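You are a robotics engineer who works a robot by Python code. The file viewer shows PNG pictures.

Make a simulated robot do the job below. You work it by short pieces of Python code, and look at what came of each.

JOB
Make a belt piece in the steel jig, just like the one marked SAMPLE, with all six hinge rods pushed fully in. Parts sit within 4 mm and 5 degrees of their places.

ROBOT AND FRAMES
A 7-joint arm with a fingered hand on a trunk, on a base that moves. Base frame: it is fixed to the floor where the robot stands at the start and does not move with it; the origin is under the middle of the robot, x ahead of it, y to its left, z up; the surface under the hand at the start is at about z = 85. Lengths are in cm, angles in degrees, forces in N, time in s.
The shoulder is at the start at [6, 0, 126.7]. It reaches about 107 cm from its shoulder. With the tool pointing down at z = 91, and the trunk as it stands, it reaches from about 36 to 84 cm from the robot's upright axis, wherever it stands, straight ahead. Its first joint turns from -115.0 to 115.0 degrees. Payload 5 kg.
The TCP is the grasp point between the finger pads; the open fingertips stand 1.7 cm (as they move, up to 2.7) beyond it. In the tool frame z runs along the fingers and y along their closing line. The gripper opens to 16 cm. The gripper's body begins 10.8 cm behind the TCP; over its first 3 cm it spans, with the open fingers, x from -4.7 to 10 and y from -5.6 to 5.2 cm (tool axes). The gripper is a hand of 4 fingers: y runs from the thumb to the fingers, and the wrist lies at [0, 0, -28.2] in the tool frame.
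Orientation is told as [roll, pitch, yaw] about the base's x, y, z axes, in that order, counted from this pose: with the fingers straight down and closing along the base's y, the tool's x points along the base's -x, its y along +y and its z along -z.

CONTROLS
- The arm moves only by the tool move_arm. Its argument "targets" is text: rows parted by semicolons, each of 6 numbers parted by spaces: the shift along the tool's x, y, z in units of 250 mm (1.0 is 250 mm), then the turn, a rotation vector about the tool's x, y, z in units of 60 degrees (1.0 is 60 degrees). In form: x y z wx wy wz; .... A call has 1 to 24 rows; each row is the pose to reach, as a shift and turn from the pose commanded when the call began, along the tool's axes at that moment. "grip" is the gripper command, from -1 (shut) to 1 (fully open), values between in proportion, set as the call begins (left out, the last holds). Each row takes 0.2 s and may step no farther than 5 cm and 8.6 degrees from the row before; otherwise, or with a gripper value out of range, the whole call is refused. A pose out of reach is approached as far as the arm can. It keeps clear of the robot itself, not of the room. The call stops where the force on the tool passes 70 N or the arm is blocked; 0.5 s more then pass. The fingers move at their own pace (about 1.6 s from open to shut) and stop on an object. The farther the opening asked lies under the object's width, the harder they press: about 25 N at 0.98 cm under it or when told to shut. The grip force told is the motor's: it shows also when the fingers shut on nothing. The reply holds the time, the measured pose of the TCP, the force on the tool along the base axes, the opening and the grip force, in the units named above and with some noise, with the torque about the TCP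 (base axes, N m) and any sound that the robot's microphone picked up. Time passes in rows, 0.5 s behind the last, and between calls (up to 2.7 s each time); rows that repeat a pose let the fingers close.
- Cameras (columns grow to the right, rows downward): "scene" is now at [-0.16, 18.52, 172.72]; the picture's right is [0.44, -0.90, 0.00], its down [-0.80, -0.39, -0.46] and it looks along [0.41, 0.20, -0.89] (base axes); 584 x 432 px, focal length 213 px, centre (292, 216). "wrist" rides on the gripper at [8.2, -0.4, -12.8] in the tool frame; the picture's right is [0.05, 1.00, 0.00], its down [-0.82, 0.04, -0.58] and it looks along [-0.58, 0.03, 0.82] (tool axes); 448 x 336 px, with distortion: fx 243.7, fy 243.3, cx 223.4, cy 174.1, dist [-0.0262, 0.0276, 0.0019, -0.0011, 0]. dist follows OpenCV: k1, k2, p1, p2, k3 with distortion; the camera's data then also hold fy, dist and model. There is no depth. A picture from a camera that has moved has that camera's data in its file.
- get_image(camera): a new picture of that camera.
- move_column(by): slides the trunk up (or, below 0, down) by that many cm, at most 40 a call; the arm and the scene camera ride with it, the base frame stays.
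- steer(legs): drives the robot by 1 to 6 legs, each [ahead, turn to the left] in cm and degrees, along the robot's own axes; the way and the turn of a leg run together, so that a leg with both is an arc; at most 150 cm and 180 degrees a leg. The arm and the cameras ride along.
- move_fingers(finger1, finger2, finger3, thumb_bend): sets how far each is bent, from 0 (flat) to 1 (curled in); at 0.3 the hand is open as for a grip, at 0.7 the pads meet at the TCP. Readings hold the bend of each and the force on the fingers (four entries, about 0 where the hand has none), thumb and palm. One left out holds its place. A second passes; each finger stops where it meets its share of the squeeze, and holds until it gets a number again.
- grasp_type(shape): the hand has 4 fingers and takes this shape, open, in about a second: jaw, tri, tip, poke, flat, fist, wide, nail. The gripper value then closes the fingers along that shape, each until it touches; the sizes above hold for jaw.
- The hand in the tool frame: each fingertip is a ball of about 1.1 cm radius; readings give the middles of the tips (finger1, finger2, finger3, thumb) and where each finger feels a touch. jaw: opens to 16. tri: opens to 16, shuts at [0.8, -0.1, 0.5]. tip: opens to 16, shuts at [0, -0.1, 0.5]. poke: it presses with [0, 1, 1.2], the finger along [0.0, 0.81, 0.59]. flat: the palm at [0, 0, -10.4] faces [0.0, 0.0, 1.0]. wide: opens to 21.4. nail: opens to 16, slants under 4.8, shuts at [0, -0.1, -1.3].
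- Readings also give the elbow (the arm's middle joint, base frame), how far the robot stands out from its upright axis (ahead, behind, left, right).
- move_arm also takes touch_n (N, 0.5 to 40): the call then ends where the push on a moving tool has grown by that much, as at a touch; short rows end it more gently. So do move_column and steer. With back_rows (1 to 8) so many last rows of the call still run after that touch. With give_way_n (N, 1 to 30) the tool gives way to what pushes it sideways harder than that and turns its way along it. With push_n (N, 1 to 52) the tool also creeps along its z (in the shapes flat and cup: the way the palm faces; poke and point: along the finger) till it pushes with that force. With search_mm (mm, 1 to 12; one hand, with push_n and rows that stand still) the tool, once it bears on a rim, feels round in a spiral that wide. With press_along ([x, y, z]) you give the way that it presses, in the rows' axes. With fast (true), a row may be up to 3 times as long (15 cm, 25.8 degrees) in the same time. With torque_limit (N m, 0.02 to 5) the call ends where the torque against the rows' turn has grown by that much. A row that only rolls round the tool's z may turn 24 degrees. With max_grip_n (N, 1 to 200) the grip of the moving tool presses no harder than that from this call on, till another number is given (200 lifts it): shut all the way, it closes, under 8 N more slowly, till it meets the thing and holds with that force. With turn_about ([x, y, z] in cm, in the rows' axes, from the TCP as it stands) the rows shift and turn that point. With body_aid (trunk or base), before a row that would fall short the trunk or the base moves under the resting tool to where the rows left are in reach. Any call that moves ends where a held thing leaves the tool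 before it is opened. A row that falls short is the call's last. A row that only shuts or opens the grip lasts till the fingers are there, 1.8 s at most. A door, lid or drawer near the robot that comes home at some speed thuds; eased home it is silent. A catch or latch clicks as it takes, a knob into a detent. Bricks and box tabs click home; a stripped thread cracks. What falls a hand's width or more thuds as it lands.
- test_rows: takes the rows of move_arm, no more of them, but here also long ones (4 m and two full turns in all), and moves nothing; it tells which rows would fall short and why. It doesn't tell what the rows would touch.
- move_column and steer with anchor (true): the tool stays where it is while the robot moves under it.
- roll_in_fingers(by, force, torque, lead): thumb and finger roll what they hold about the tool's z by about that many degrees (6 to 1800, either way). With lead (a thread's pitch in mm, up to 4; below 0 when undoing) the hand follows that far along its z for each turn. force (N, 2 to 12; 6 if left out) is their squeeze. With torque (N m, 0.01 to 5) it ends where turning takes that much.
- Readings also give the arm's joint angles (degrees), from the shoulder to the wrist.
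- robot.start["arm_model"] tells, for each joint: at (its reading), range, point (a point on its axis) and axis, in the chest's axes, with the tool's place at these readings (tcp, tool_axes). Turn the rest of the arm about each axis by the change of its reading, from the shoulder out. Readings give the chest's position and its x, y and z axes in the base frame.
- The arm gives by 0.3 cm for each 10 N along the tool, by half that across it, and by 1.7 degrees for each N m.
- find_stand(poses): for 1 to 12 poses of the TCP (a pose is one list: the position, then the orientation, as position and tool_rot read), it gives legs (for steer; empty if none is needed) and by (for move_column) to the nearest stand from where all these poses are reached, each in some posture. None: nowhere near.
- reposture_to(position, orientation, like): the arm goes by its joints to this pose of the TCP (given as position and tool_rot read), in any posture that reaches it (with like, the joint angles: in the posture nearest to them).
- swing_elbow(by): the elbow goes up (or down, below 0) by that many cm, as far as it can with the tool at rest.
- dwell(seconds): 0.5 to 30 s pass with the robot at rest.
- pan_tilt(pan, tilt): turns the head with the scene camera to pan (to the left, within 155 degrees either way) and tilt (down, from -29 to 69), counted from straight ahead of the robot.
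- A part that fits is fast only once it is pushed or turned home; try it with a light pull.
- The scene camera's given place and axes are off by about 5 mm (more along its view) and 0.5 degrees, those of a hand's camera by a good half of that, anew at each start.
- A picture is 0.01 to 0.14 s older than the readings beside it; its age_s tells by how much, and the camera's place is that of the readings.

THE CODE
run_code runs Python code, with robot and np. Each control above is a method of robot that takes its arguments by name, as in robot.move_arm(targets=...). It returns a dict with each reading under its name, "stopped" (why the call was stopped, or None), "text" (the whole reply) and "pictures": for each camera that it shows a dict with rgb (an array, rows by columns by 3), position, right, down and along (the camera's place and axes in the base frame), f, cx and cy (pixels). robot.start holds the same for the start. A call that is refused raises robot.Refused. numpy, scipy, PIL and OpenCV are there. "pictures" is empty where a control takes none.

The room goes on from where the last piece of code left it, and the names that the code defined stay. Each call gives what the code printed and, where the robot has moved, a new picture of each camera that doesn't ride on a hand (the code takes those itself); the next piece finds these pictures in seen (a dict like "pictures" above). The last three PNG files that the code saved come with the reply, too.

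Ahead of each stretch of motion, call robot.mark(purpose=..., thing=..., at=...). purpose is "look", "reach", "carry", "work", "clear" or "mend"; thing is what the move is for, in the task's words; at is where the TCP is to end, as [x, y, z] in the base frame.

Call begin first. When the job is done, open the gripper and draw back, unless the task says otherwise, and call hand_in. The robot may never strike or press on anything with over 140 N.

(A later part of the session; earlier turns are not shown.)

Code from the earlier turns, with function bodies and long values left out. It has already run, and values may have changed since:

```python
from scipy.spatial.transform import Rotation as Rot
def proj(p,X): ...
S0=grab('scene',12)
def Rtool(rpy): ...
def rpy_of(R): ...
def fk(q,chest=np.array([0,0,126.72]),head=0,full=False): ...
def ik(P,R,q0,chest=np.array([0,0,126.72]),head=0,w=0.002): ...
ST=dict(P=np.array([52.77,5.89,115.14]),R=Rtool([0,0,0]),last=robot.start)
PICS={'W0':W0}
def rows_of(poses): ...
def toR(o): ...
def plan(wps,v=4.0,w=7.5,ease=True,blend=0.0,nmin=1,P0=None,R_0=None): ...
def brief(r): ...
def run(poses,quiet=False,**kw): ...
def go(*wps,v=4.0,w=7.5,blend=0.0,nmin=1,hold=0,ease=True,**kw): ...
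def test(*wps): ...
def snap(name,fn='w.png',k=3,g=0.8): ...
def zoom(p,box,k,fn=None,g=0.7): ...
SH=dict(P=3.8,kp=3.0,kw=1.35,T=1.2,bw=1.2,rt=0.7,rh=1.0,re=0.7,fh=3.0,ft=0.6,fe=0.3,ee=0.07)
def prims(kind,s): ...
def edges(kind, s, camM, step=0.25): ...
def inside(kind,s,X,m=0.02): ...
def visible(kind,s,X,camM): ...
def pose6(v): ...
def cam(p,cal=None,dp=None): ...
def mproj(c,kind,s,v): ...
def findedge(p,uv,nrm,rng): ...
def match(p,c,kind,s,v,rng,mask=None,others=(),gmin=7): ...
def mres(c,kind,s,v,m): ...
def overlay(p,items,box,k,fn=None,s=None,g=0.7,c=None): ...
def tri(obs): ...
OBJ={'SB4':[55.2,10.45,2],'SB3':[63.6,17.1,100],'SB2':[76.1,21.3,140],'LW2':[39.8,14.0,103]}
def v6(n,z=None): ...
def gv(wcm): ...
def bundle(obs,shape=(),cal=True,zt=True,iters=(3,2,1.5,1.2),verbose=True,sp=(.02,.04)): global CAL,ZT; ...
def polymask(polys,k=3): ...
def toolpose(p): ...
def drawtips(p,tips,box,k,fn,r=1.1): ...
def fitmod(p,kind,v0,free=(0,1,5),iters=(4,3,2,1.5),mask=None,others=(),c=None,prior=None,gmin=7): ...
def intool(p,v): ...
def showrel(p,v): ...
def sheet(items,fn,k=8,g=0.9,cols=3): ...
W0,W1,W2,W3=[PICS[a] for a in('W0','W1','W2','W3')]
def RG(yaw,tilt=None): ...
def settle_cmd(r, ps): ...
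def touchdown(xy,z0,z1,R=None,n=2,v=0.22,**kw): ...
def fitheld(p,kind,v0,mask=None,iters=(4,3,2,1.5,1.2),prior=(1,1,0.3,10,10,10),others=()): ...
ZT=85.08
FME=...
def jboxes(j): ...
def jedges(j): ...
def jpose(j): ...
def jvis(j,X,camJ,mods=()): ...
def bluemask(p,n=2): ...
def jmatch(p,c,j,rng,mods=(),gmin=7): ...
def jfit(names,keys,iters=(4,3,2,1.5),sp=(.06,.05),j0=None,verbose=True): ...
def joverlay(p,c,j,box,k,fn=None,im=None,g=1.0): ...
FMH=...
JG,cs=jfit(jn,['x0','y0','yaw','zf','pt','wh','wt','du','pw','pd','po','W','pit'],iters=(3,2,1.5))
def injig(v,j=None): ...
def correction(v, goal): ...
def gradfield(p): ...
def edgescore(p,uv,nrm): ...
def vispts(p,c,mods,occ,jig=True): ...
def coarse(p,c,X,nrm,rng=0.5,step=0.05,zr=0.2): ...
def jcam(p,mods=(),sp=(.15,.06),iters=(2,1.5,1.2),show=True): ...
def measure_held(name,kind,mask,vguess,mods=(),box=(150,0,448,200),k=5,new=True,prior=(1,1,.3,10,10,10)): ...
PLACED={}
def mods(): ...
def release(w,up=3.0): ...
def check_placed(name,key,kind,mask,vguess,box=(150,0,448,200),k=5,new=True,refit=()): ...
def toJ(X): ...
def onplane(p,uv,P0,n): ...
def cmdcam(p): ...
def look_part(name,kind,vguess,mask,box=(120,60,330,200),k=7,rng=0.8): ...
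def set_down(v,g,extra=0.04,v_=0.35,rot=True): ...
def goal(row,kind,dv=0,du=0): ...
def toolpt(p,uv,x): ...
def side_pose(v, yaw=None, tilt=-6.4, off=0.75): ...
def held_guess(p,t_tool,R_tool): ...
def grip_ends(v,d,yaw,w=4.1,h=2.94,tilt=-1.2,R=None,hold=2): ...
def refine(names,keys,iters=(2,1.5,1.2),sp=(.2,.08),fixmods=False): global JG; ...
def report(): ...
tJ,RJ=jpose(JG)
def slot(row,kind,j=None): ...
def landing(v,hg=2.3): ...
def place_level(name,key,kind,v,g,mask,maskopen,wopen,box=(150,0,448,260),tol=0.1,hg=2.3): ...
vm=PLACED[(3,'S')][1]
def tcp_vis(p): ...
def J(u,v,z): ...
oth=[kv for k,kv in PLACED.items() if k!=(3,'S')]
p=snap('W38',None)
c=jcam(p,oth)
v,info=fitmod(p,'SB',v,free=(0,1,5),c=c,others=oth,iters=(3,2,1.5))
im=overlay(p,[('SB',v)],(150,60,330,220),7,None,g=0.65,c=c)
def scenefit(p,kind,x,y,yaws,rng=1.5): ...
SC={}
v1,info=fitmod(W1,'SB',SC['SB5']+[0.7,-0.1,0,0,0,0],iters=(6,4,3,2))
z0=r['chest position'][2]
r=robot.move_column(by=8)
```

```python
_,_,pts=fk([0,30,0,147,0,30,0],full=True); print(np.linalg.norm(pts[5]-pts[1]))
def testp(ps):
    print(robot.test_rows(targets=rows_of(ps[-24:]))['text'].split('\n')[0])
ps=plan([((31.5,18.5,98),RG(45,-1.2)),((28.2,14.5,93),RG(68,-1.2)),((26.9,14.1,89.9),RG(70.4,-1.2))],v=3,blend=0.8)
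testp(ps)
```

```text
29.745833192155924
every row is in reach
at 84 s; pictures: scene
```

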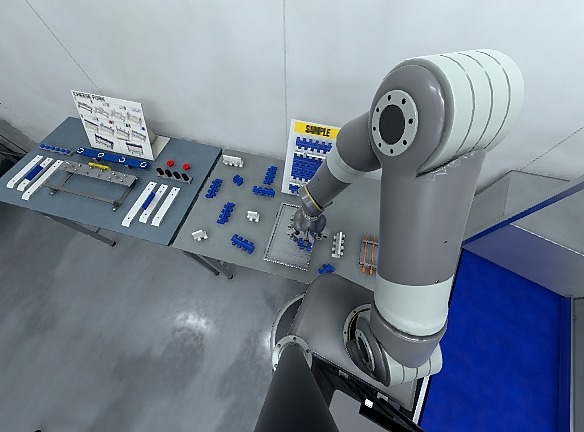

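```python
r=run(ps)
v,d,info=look_part('W39','SB',v1,FME)
```

```text
t=86.2 pos [26.96, 13.9, 90.15] rot [1.4, 0.2, 70.3] F [0.1, 0.6, 0.1] w 5.73 gf 0.1 ff [0.1, 0.0, 0.1, 0.1, 0.0, 0.0] q [-46.2, 49.5, -12.0, 145.9, -31.9, -19.8, -81.6] chest [0.04, 0.07, 134.64] 
  > joints allow a turn about the tool's z of: [360.0, -170.0]
[26.74 14.41 85.08  0.    0.   70.71] {'n': 146, 'med': 0.21, 'inl': 0.88, 'sd': [0.008, 0.021, 0.037, 0.176]} rel [-0.2   0.56 -5.1 ]
at 86 s; pictures: scene, a.png, w.png
```

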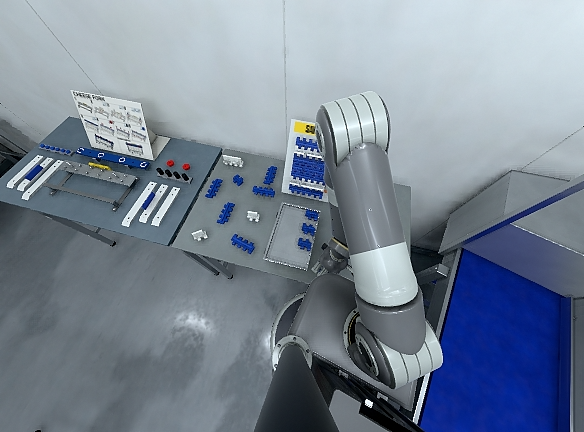

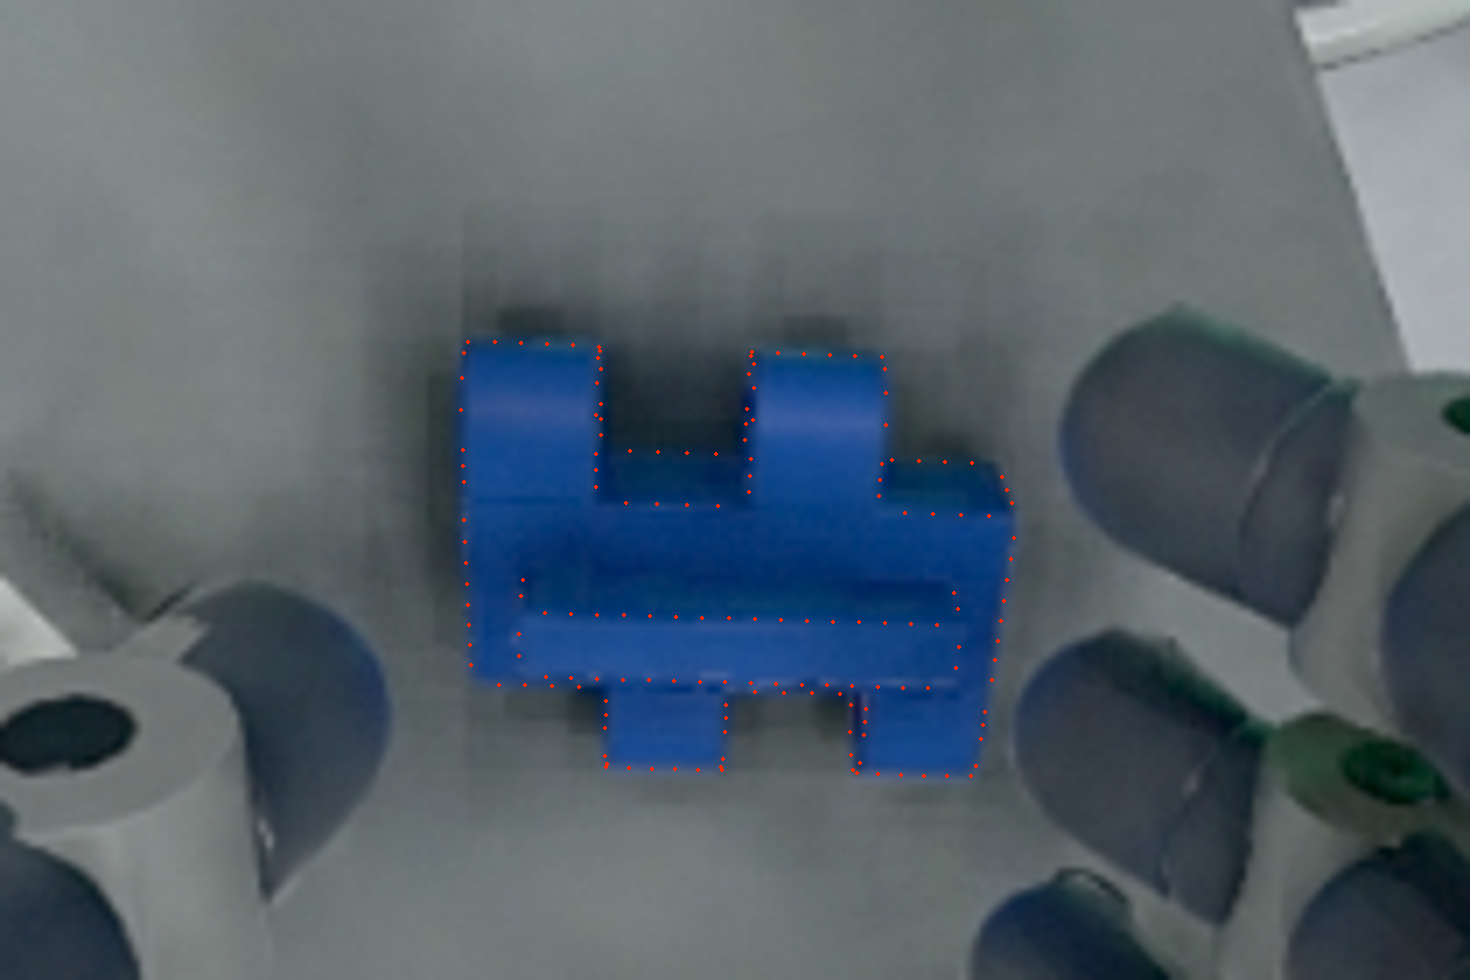

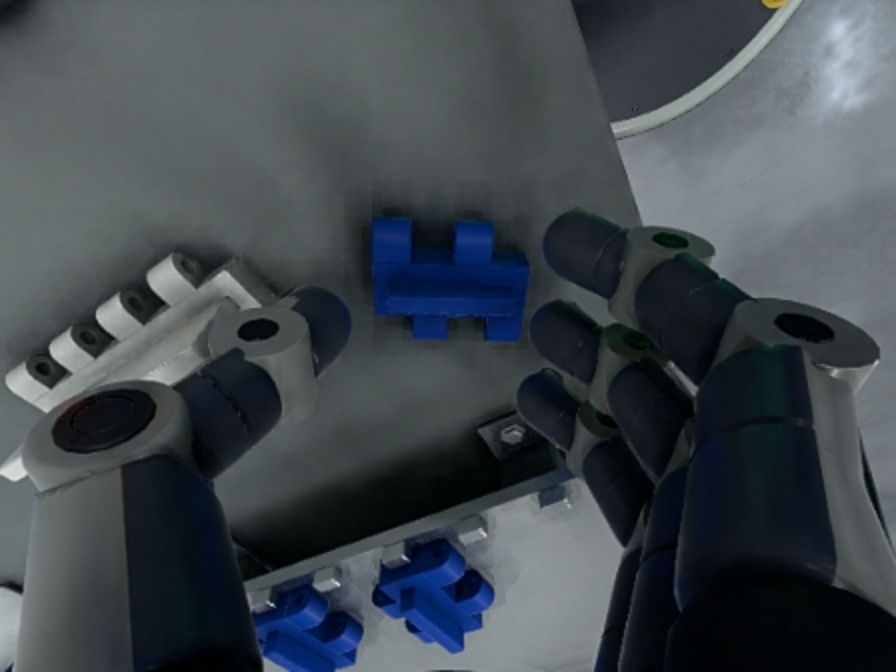

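```python
r=grip_ends(v,d,70.7)
p=snap('W40',None); p['mask']=FMH
vh,info=fitmod(p,'SB',v,free=range(6),prior=(1,1,.3,10,10,10)); print(vh.round(2),info); showrel(p,vh)
g=goal(1,'SB',-0.04); P0=ST['P']; Rn=RG(11.4,-1.0); print(g)
ps=plan([(P0+[0.1,0.1,1.5],None),((29.3,17.3,95.2),RG(55,-1.2)),((25,24.5,95.3),RG(16,-1)),((g[0]+0.15,g[1]+0.15,95.0),Rn),((g[0]+0.15,g[1]+0.15,94.1),Rn)],v=2.2,w=6,blend=0.8)
testp(ps)
```

```text
t=88.7 pos [26.81, 14.54, 87.99] rot [1.5, 0.3, 70.8] F [0.8, -0.4, -0.1] w 4.01 gf 2.0 ff [0.0, 3.3, 0.1, 0.0, 3.2, 0.1] q [-48.0, 53.7, -12.1, 143.8, -29.2, -22.2, -81.3] chest [0.04, 0.08, 134.63] 
  > mean force: [-0.34, 0.0, 0.1]
  > touch: [-, [0.02, 2.63, 0.62], -, [0.04, -2.24, 0.41]]
  > joints allow a turn about the tool's z of: [360.0, -170.0]
[2.647e+01 1.455e+01 8.511e+01 7.000e-02 5.400e-01 7.082e+01] {'n': 113, 'med': 0.27, 'inl': 0.82, 'sd': [0.018, 0.032, 0.049, 0.667, 0.45, 0.244]}
in tool: pos [0.084 0.08  2.955] axis y_mod [4.000e-04 9.997e-01 2.510e-02] z_mod [-0.0051  0.0251 -0.9997]
[24.09853566 26.07636036 90.05157285  0.          0.         11.68238117]
every row is in reach
at 89 s; pictures: scene
```

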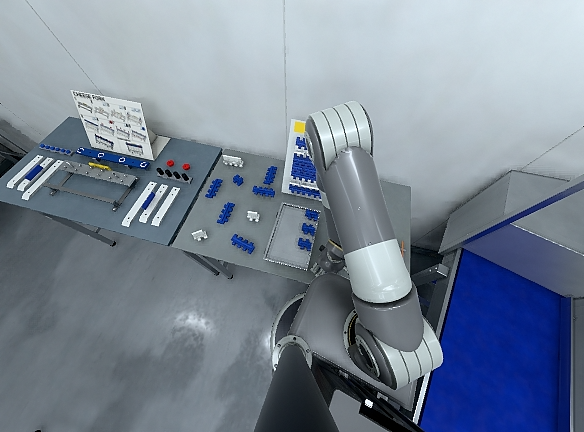

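```python
robot.mark(purpose='carry',thing='short blue module to row 1 of the jig',at=[24.2,26.2,93.1])
r=run(ps)
v=measure_held('W41','SB',FMH,g+[0,0,1.1,0,0,0],list(PLACED.values()),box=(150,0,448,300)); PICS['W41']['keys']=list(PLACED)
```

```text
t=91.8 pos [24.31, 25.96, 94.36] rot [1.1, 0.2, 11.6] F [0.6, 0.7, -0.8] w 4.19 gf 2.2 ff [0.0, 2.4, 0.0, 0.1, 2.4, 0.0] q [-52.7, 39.9, 1.3, 140.5, -4.2, -1.0, -43.2] chest [0.02, 0.09, 134.63] 
  > touch: [-, [0.02, 2.39, 0.73], -, [0.01, -2.3, 0.52]]
  > joints allow a turn about the tool's z of: [360.0, -230.0]
  cam shift (base) [-0.07 -0.1   0.01] coarse [-0.1 -0.1 -0. ] 0.62 sd [0.021 0.017 0.016] n [182, 119, 123, 130]
[24.06 25.88 91.28 -0.31 -0.4  11.74] {'n': 114, 'med': 0.25, 'inl': 0.79, 'sd': [0.023, 0.011, 0.036, 0.46, 0.332, 0.186]} 
  jig: [-22.88   3.5    1.23  -0.31  -0.4    0.06]
at 92 s; pictures: scene, a.png
```

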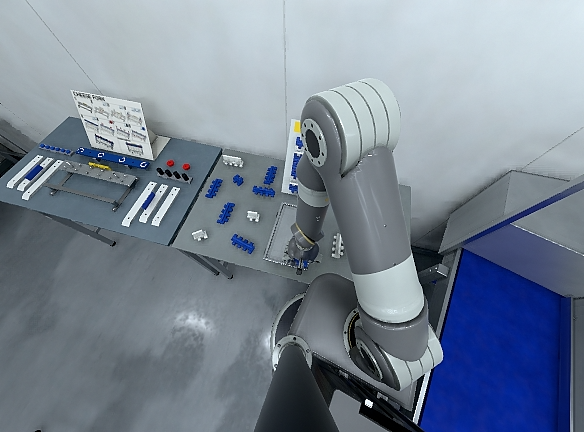

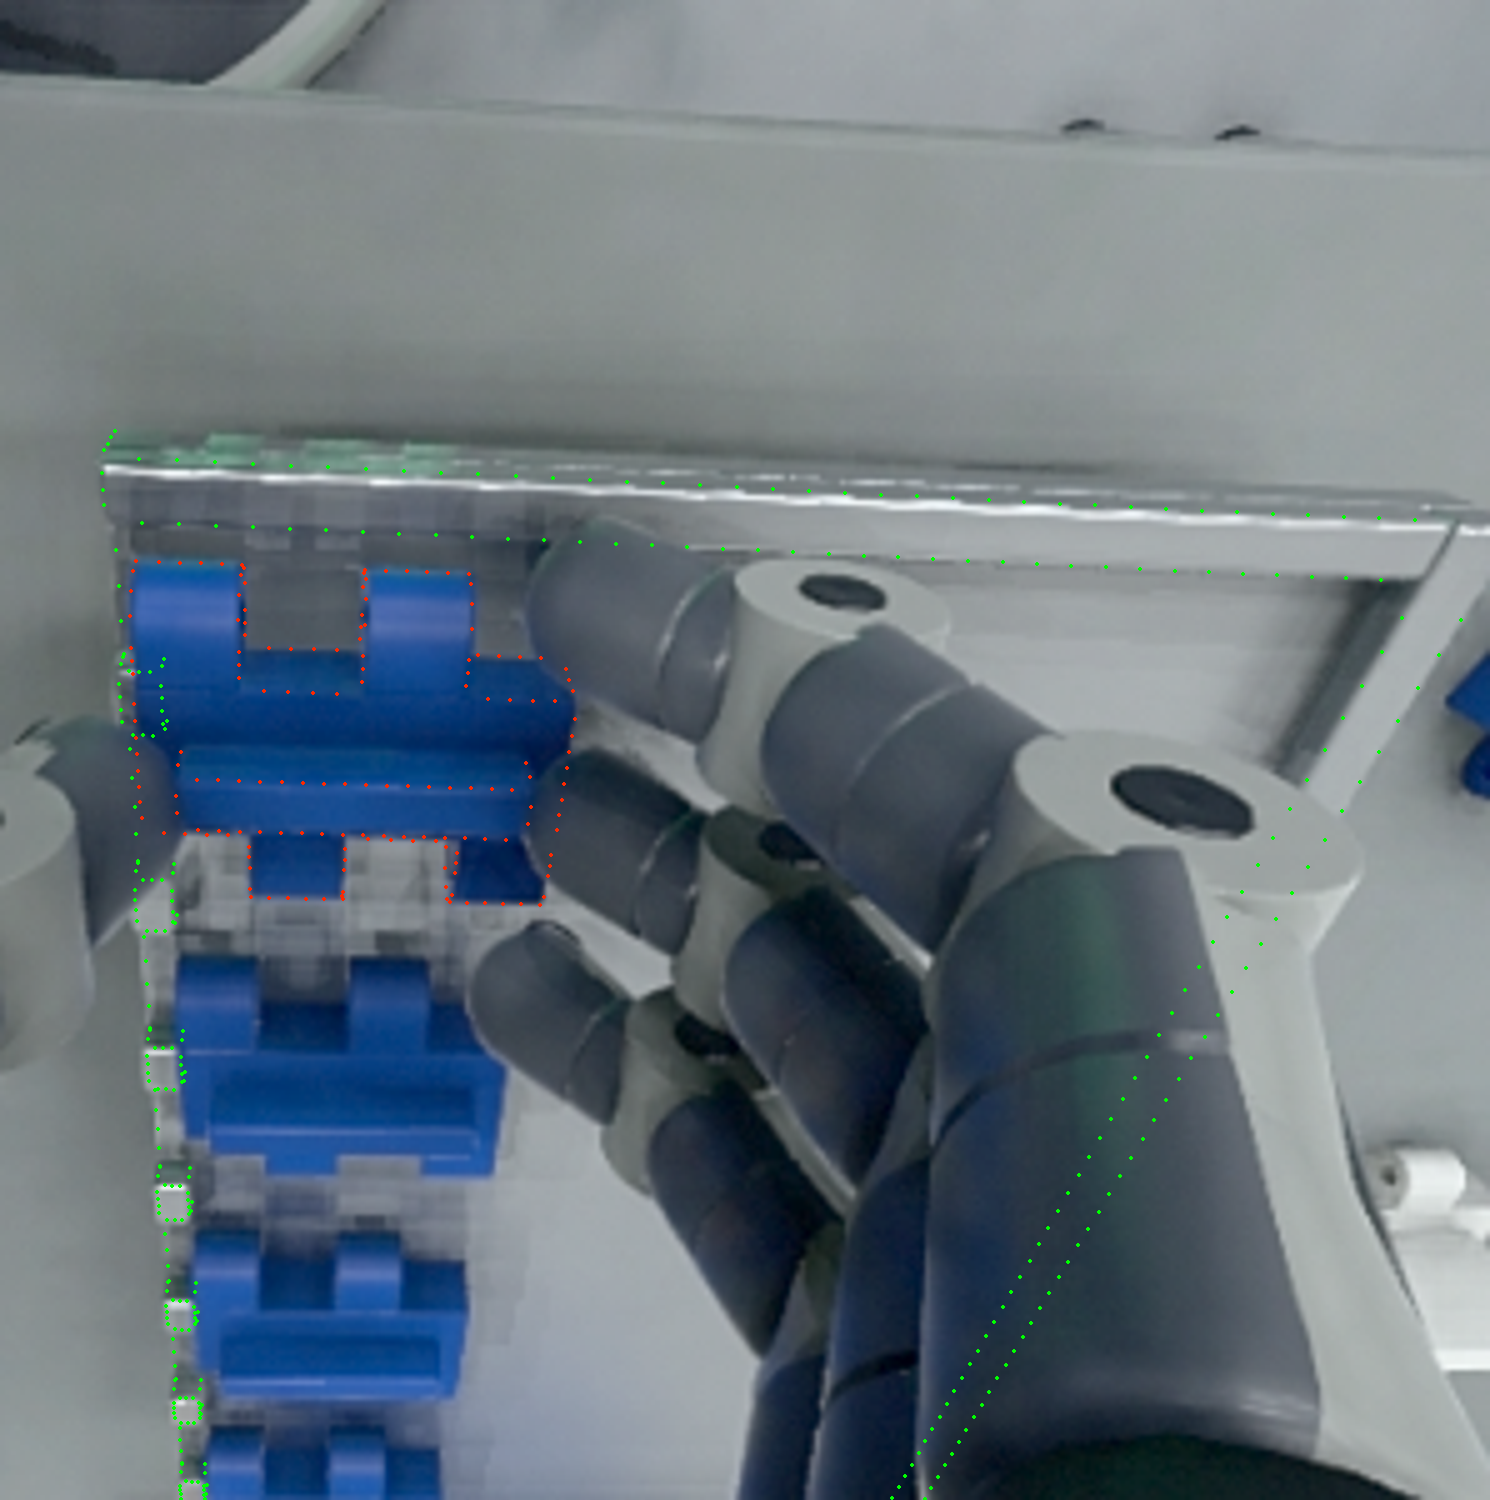

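```python
def place_level(name,key,kind,v,g,mask,maskopen,wopen,box=(150,0,448,260),tol=0.05,hg=2.3,up=3.0):
    r=set_down(landing(v,hg),g,extra=-0.15)
    for it in range(3):
        v=measure_held(name+'a%d'%it,kind,mask,g+[0,0,0.15*(it==0),0,0,0],list(PLACED.values()),box=box); PICS[name+'a%d'%it]['keys']=list(PLACED)
        e=injig(landing(v,hg))-injig(g); print('error',e.round(2))
        if e[2]>0.4 or np.hypot(e[0],e[1])>0.35: print('not seated'); return v
        good=abs(e[0])<tol*1.5 and abs(e[1])<tol and abs(e[5])<0.5
        if good and e[2]<0.1: break
        if good: r=go((ST['P']-[0,0,e[2]],None),quiet=True); break
        Rn=Rot.from_euler('z',-e[5],degrees=True).as_matrix()@ST['R']; d=-RJ@np.array([e[0],e[1],0])
        r=run([(ST['P']+d,Rn),(ST['P']+d-[0,0,e[2]],Rn)],quiet=True)
    robot.mark(purpose='clear',thing='module in row %d'%key[0],at=(ST['P']+[0,0,up]).round(1).tolist())
    r=release(wopen,up)
    v=check_placed(name+'b',key,kind,maskopen,landing(v,hg),box=box); PICS[name+'b']['keys']=list(PLACED); report()
    return v
g=goal(1,'SB',-0.05,0.02)
v=place_level('W42',(1,'S'),'SB',v,g,FMH,FME,5.7,box=(150,0,448,300))
```

```text
t=92.9 pos [24.51, 26.43, 93.27] rot [1.0, 0.2, 11.2] F [-0.4, 0.2, -0.5] w 4.15 gf 0.9 ff [0.0, 1.4, 0.1, 0.1, 1.3, 0.0] q [-53.0, 41.8, 1.3, 139.4, -3.8, -1.9, -42.6] chest [0.05, 0.11, 134.63] 
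  > touch: [-, [-0.02, 2.39, 0.68], -, [-0.06, -2.36, 0.66]]
  > joints allow a turn about the tool's z of: [300.0, -230.0]
  cam shift (base) [-0.04 -0.12  0.09] coarse [-0.1 -0.1  0.1] 0.62 sd [0.02  0.016 0.015] n [164, 121, 117, 129]
[24.29 26.25 90.14  0.47 -0.77 11.43] {'n': 124, 'med': 0.2, 'inl': 0.85, 'sd': [0.025, 0.01, 0.037, 0.409, 0.316, 0.153]} 
  jig: [-22.58   3.82   0.09   0.47  -0.77  -0.25]
error [ 0.17  0.12  0.09  0.    0.   -0.25]
  cam shift (base) [-0.02 -0.26 -0.02] coarse [-0.1  -0.25 -0.  ] 0.62 sd [0.02  0.016 0.017] n [169, 119, 119, 130]
[24.   26.02 90.2  -1.11 -0.8  11.58] {'n': 114, 'med': 0.24, 'inl': 0.89, 'sd': [0.024, 0.012, 0.036, 0.49, 0.342, 0.184]} 
  jig: [-22.91   3.65   0.15  -1.11  -0.8   -0.1 ]
error [-0.16  0.02  0.15  0.    0.   -0.1 ]
  cam shift (base) [ 0.04 -0.16  0.05] coarse [-0.05 -0.15  0.1 ] 0.61 sd [0.02  0.016 0.016] n [168, 116, 120, 129]
[24.08 26.01 90.1   0.25  0.12 11.83] {'n': 113, 'med': 0.25, 'inl': 0.9, 'sd': [0.026, 0.012, 0.039, 0.464, 0.317, 0.18]} 
  jig: [-22.83   3.63   0.05   0.25   0.12   0.15]
error [-0.05 -0.06  0.05  0.    0.    0.15]
t=98.0 pos [24.42, 26.22, 96.01] rot [1.1, 0.4, 11.8] F [0.2, -0.1, -0.4] w 5.61 gf 0.0 ff [0.0, 0.0, 0.1, 0.0, 0.0, 0.1] q [-52.4, 36.7, 1.8, 141.1, -5.3, 2.0, -43.6] chest [0.04, 0.1, 134.63] 
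  > joints allow a turn about the tool's z of: [310.0, -200.0]
  cam shift (base) [-0.1  -0.11  0.04] coarse [-0.15 -0.1   0.1 ] 0.61 sd [0.022 0.017 0.016] n [215, 127, 129, 132]
(1, 'S') {'n': 140, 'med': 0.2, 'inl': 0.91, 'sd': [0.016, 0.007, 0.03, 0.158]} jig: [-22.69   3.76  -0.     0.     0.    -0.19] goal [-22.8    3.73]
  (1, 'S') du 0.11 dv 0.03 yaw -0.19
  (3, 'S') du 0.03 dv -0.08 yaw 0.88
  (5, 'S') du -0.00 dv -0.07 yaw 0.32
  (7, 'S') du 0.11 dv 0.02 yaw 0.28
at 98 s; pictures: scene, a.png
```

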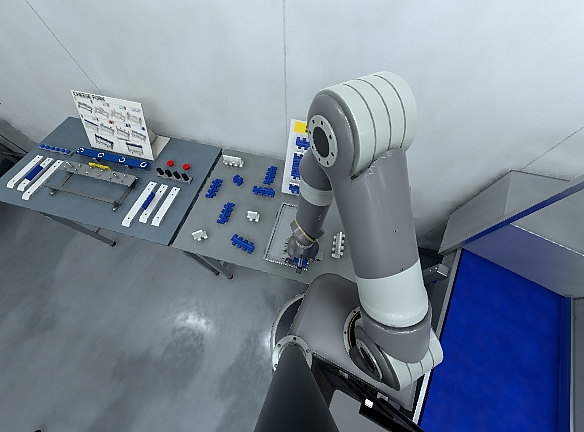

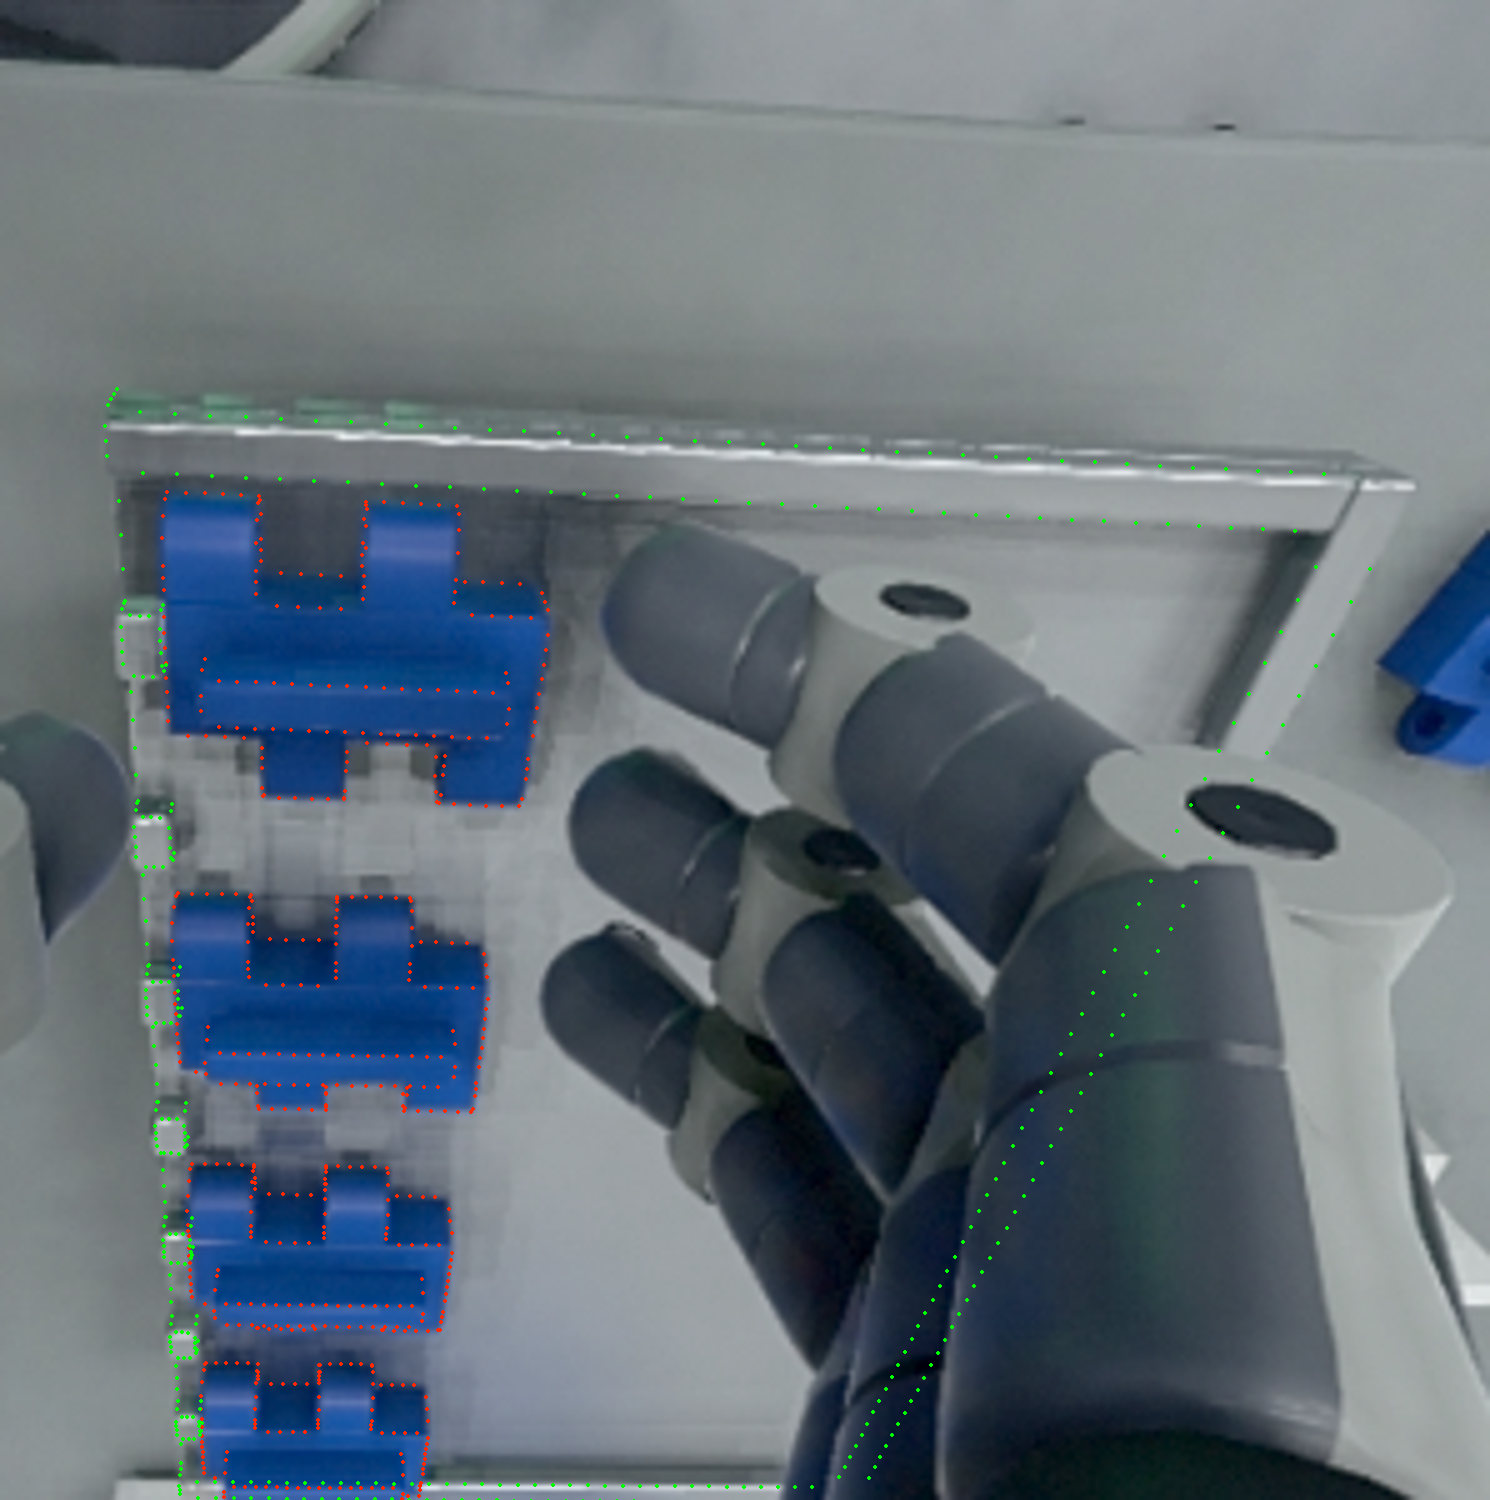

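```python
DSC=np.array([0.65,-0.25,0,0,0,0])
vS=SC['LB5']+DSC
robot.mark(purpose='reach',thing='long blue module',at=[round(vS[0],1),round(vS[1],1),88.0])
ps=plan([((22.5,40,97),RG(5,-0.6)),((21.3,53,95),RG(-2,-0.6)),(vS[:3]+[0.1,0.1,5.4],RG(-2,-0.6))],v=3.5,blend=0.8); testp(ps)
r=run(ps,grip=gv(11.8)); print(r['fingertips'])
p=snap('W43')
```

```text
every row is in reach
t=100.8 pos [21.0, 54.32, 90.73] rot [0.4, 0.1, -2.0] F [-1.3, 0.5, -0.4] w 11.7 gf 0.2 ff [0.0, 0.0, 0.0, 0.0, 0.0, 0.0] q [-77.2, 57.5, -3.7, 95.7, -0.2, 30.9, -27.7] chest [0.03, 0.12, 134.67] 
  > joints allow a turn about the tool's z of: [170.0, -180.0]
[[2.96, 6.86, 0.58], [0.05, 6.82, 0.66], [-2.98, 6.88, 0.74], [0.02, -7.19, 0.51]]
at 101 s; pictures: scene, w.png
```

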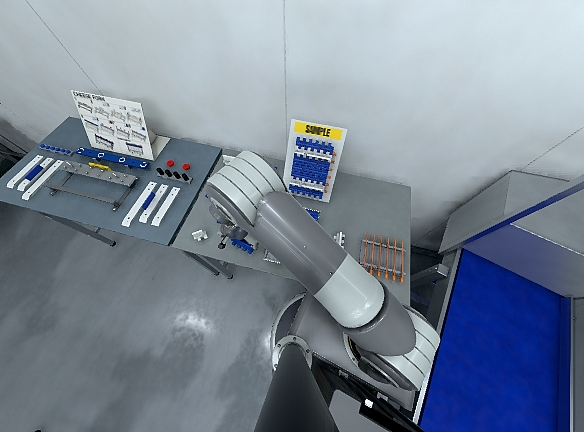

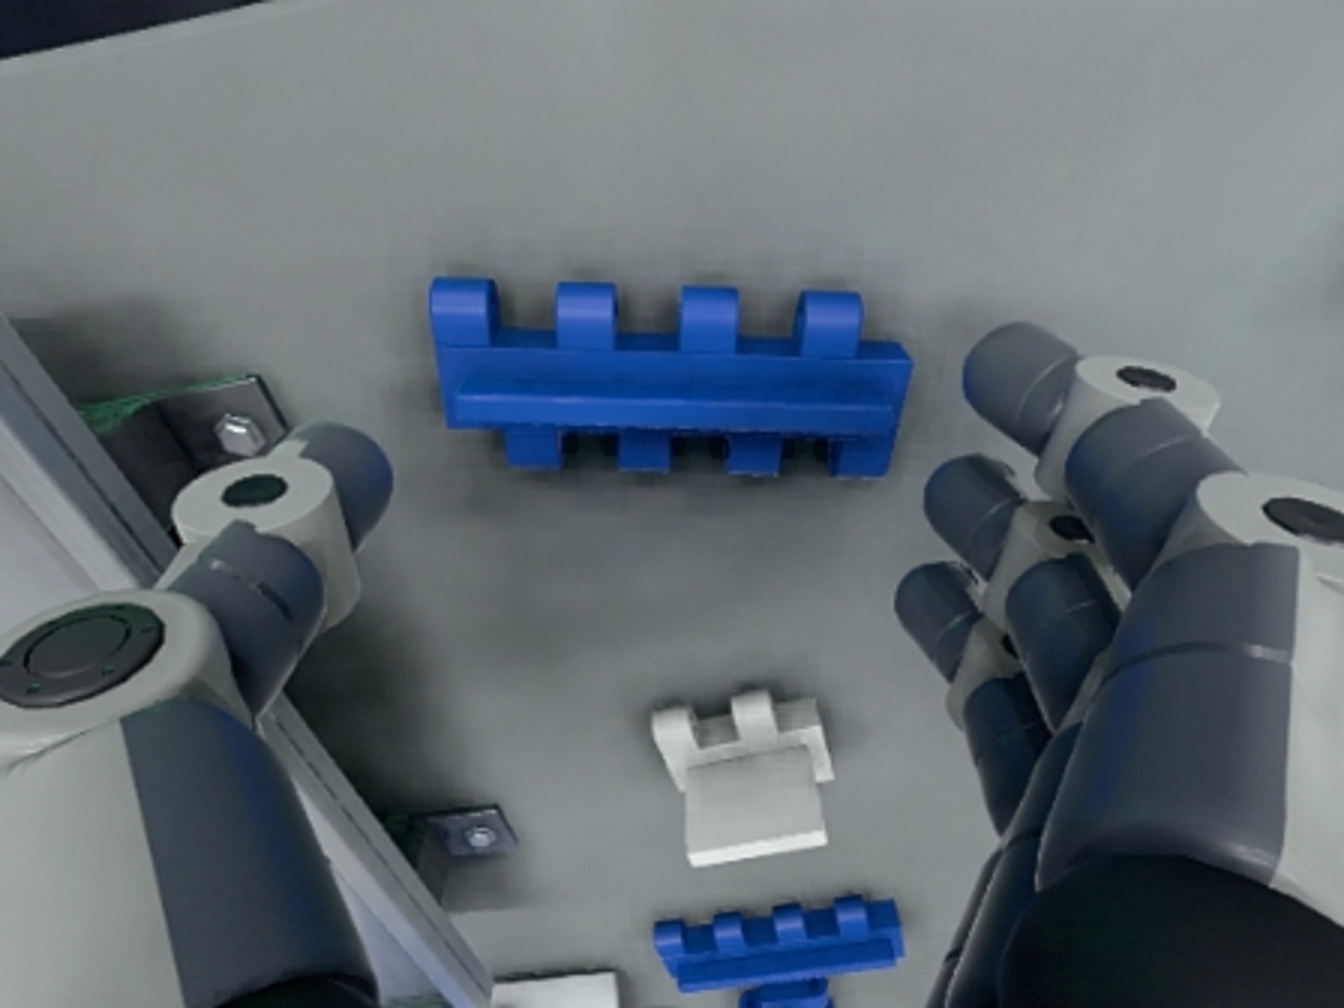

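```python
FMW=polymask([[(270,440),(330,412),(385,435),(402,490),(365,560),(368,610),(330,640),(285,720),(385,1008),(0,1008),(0,615),(150,580),(165,490)],[(955,360),(1010,310),(1090,345),(1200,365),(1250,460),(1344,475),(1344,1008),(920,1008),(985,840),(935,700),(885,620),(890,575),(930,555),(915,500),(925,465),(980,443),(958,410)]])
def look_part(name,kind,vguess,mask,box=(120,60,330,200),k=7,rng=0.8,new=True,yaws=(0,)):
    p=snap(name,None) if new else PICS[name]; p['mask']=mask; c=cam(p); best=None
    for dy in yaws:
        v0=np.array(vguess,float); v0[5]+=dy
        X,nrm=vispts(p,c,[(kind,v0)],[],jig=False); d,sc=coarse(p,c,X,nrm,rng=rng,zr=0,step=0.07); v0[:3]+=d
        if best is None or sc>best[0]: best=(sc,v0)
    v,info=fitmod(p,kind,best[1],free=(0,1,2,5),c=c,iters=(4,3,2,1.5,1.2),prior=(2,2,0.15,20))
    print(v.round(2),info,'rel',(v[:3]-toolpose(p)[0]).round(2))
    overlay(p,[(kind,v)],(0,0,448,336),3,'a.png',g=0.75,c=c)
    return v,v[:3]-toolpose(p)[0],info
v,d,info=look_part('W43','LB',vS,FMW,new=False,yaws=(-2,0,2))
if info['inl']>0.75:
    r=grip_ends(v,d,v[5],w=9.9,tilt=-0.6,h=2.97); print(r['fingertips'])
    p=snap('W44')
```

```text
[20.43 54.66 85.07  0.    0.   -1.16] {'n': 270, 'med': 0.2, 'inl': 0.94, 'sd': [0.007, 0.004, 0.014, 0.059]} rel [-0.49  0.26 -5.64]
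t=103.5 pos [20.62, 54.38, 88.14] rot [0.4, 0.2, -1.0] F [0.6, 0.4, -0.4] w 9.89 gf 7.4 ff [0.0, 5.6, 0.1, 0.1, 5.3, 0.1] q [-77.3, 61.0, -3.2, 93.6, -0.2, 29.2, -27.4] chest [0.04, 0.11, 134.67] 
  > mean force: [0.05, -0.17, -0.03]
  > touch: [-, [-0.05, 5.59, 0.72], -, [-0.02, -5.2, 0.44]]
  > joints allow a turn about the tool's z of: [180.0, -190.0]
[[3.01, 5.67, 0.57], [0.02, 6.46, 0.52], [-3.0, 5.53, 0.6], [0.05, -6.24, 0.37]]
at 103 s; pictures: scene, a.png, w.png
```

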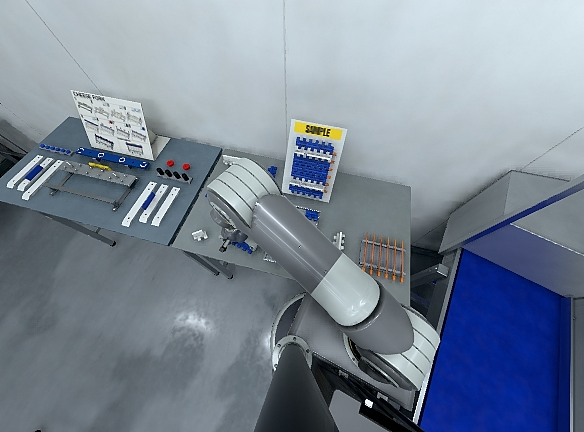

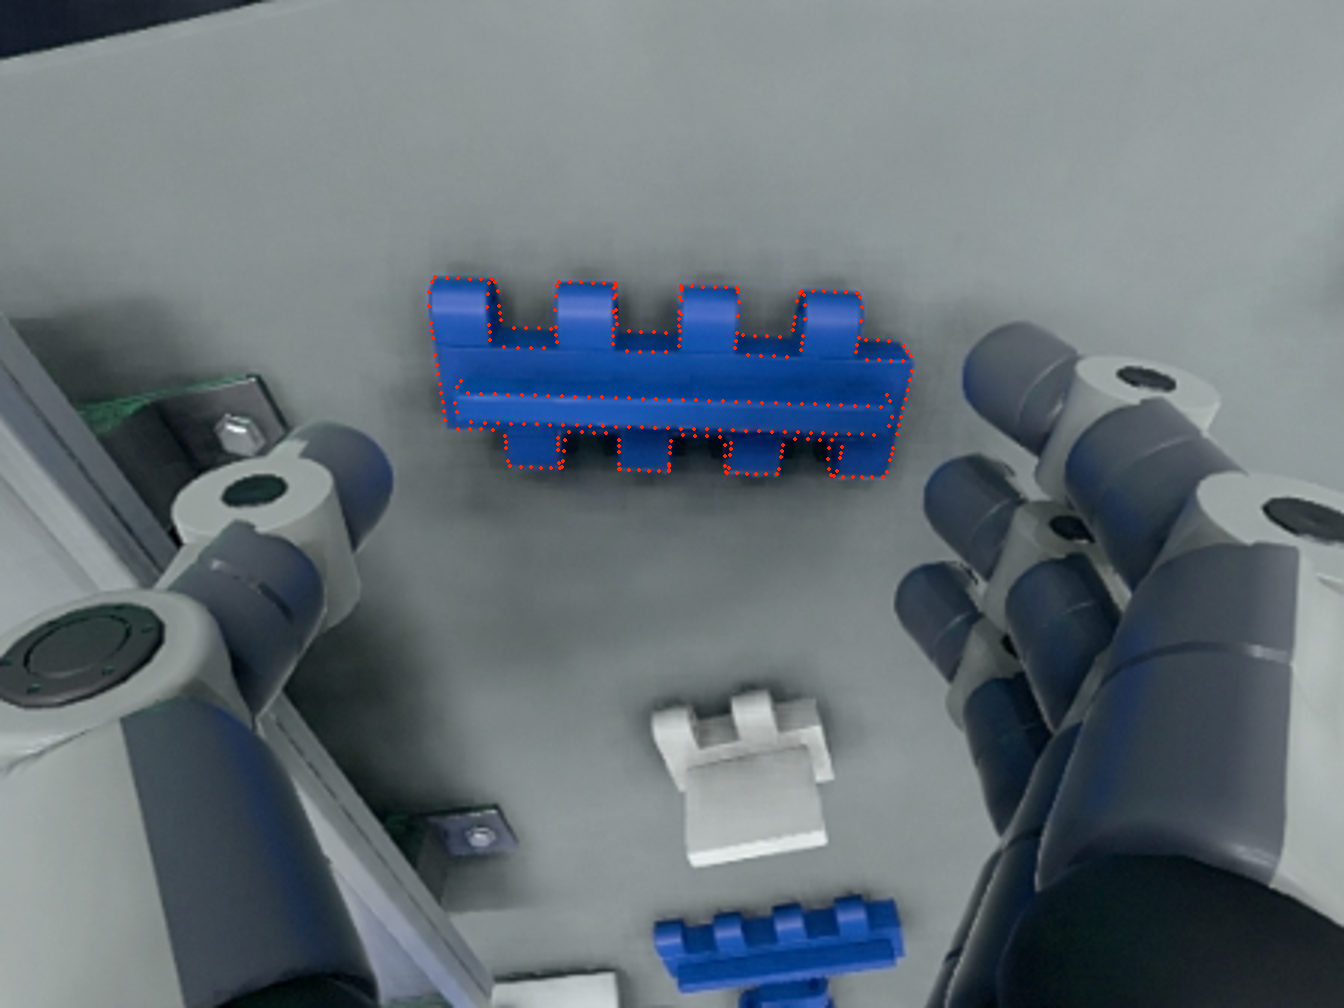

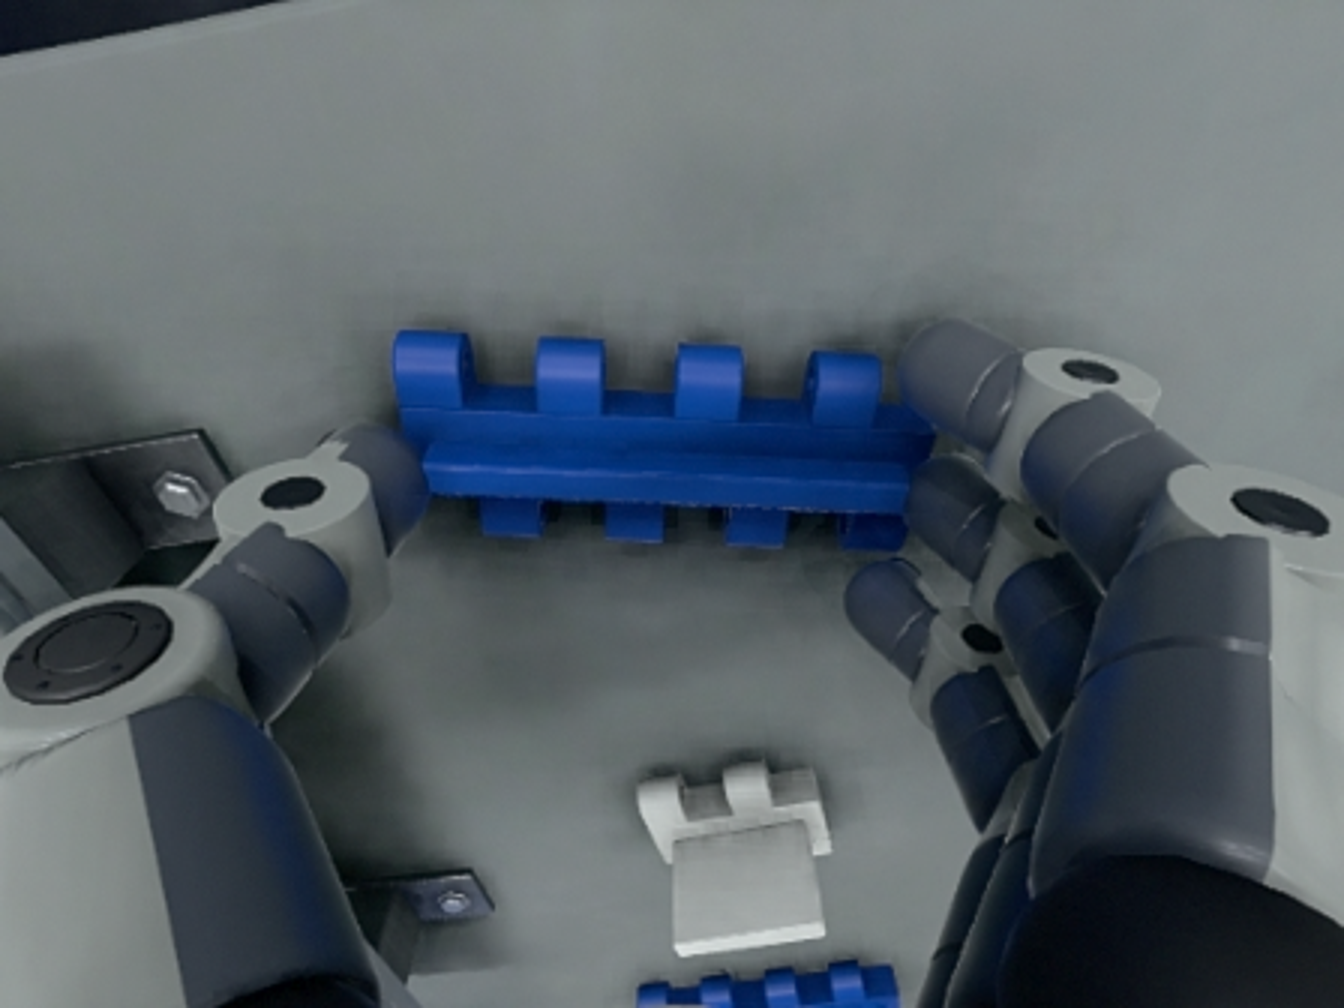

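```python
FML=polymask([[(315,440),(365,415),(415,435),(436,490),(400,560),(398,610),(350,650),(290,725),(395,1008),(0,1008),(0,615),(170,575),(205,490)],[(890,360),(945,308),(1030,340),(1150,358),(1215,455),(1344,470),(1344,1008),(910,1008),(965,835),(900,700),(836,620),(840,575),(885,550),(900,540),(898,490),(920,452),(945,448),(895,410)]])
p=PICS['W44']; p['mask']=FML
vh,info=fitmod(p,'LB',v,free=range(6),prior=(1,1,.3,10,10,10)); print(vh.round(2),info); showrel(p,vh)
def tilted(g,th,outer=+1):
    # turn the level goal about its outer bottom edge so that the inner end is raised
    t,R=pose6(g); e=t+R@np.array([0,outer*5.955,0]); R2=R@Rot.from_euler('x',-outer*th,degrees=True).as_matrix()
    return np.r_[e+R2@np.array([0,-outer*5.955,0]),Rot.from_matrix(R2).as_euler('xyz',degrees=True)]
def hand_for(gv6,HT):
    t,R=pose6(gv6); tt,Rt=HT
    if (ST['R']@Rt)[:,0]@R[:,0]<0 and not ST.get('flip'): pass
    Rh=R@Rt.T; return t-Rh@tt,Rh
HT=intool(p,vh)
g=goal(1,'LB',0.06,0.08); gt=tilted(g,5.2); Ph,Rh=hand_for(gt,HT); print(Ph,rpy_of(Rh))
Ph=Ph+[0.15,0.1,0]
P0=ST['P']
ps=plan([(P0+[0,0,4.5],None),(P0+[0.2,-2,7.8],RG(1,0.5)),(Ph+[0,2,2.6],Rh),(Ph+[0,0,2.0],Rh),(Ph+[0,0,1.1],Rh)],v=2.2,w=5,blend=0.8); testp(ps)
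robot.mark(purpose='carry',thing='long blue module to row 1 of the jig',at=Ph.round(1).tolist())
r=run(ps)
v=measure_held('W45','LB',FML,gt+[0,0,1.1,0,0,0],list(PLACED.values()),box=(0,0,448,336),k=3); PICS['W45']['keys']=list(PLACED)
print('goal',injig(gt).round(2))
```

```text
[ 2.054e+01  5.464e+01  8.509e+01  1.000e-01  1.000e-02 -1.150e+00] {'n': 240, 'med': 0.21, 'inl': 0.9, 'sd': [0.011, 0.006, 0.017, 0.224, 0.255, 0.127]}
in tool: pos [0.054 0.093 2.907] axis y_mod [-0.0042  1.      0.0058] z_mod [ 0.0034  0.0058 -1.    ]
[22.36087079 35.19245585 93.49574623] [-4.86810704  0.21409357 11.90641314]
every row is in reach
t=106.8 pos [22.57, 35.16, 94.86] rot [-5.2, 0.7, 12.1] F [0.3, 0.1, -0.6] w 9.75 gf 0.4 ff [0.0, 2.2, 0.0, 0.0, 2.0, 0.0] q [-69.7, 42.5, -3.3, 125.5, -5.5, 19.3, -39.2] chest [0.03, 0.01, 134.6] 
  > touch: [-, [0.0, 5.3, 0.65], -, [-0.11, -5.37, 0.45]]
  > joints allow a turn about the tool's z of: [190.0, -180.0]
  cam shift (base) [-0.09 -0.26 -0.07] coarse [-0.05 -0.3  -0.  ] 0.6 sd [0.022 0.019 0.015] n [139, 139, 144, 82, 90]
[ 2.236e+01  3.473e+01  9.181e+01 -5.330e+00 -6.000e-02  1.188e+01] {'n': 250, 'med': 0.21, 'inl': 0.88, 'sd': [0.01, 0.004, 0.014, 0.187, 0.203, 0.099]} 
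  jig: [-22.75  12.52   1.76  -5.33  -0.06   0.19]
goal [-22.72  12.81   0.54  -5.2    0.     0.  ]
at 107 s; pictures: scene, a.png
```

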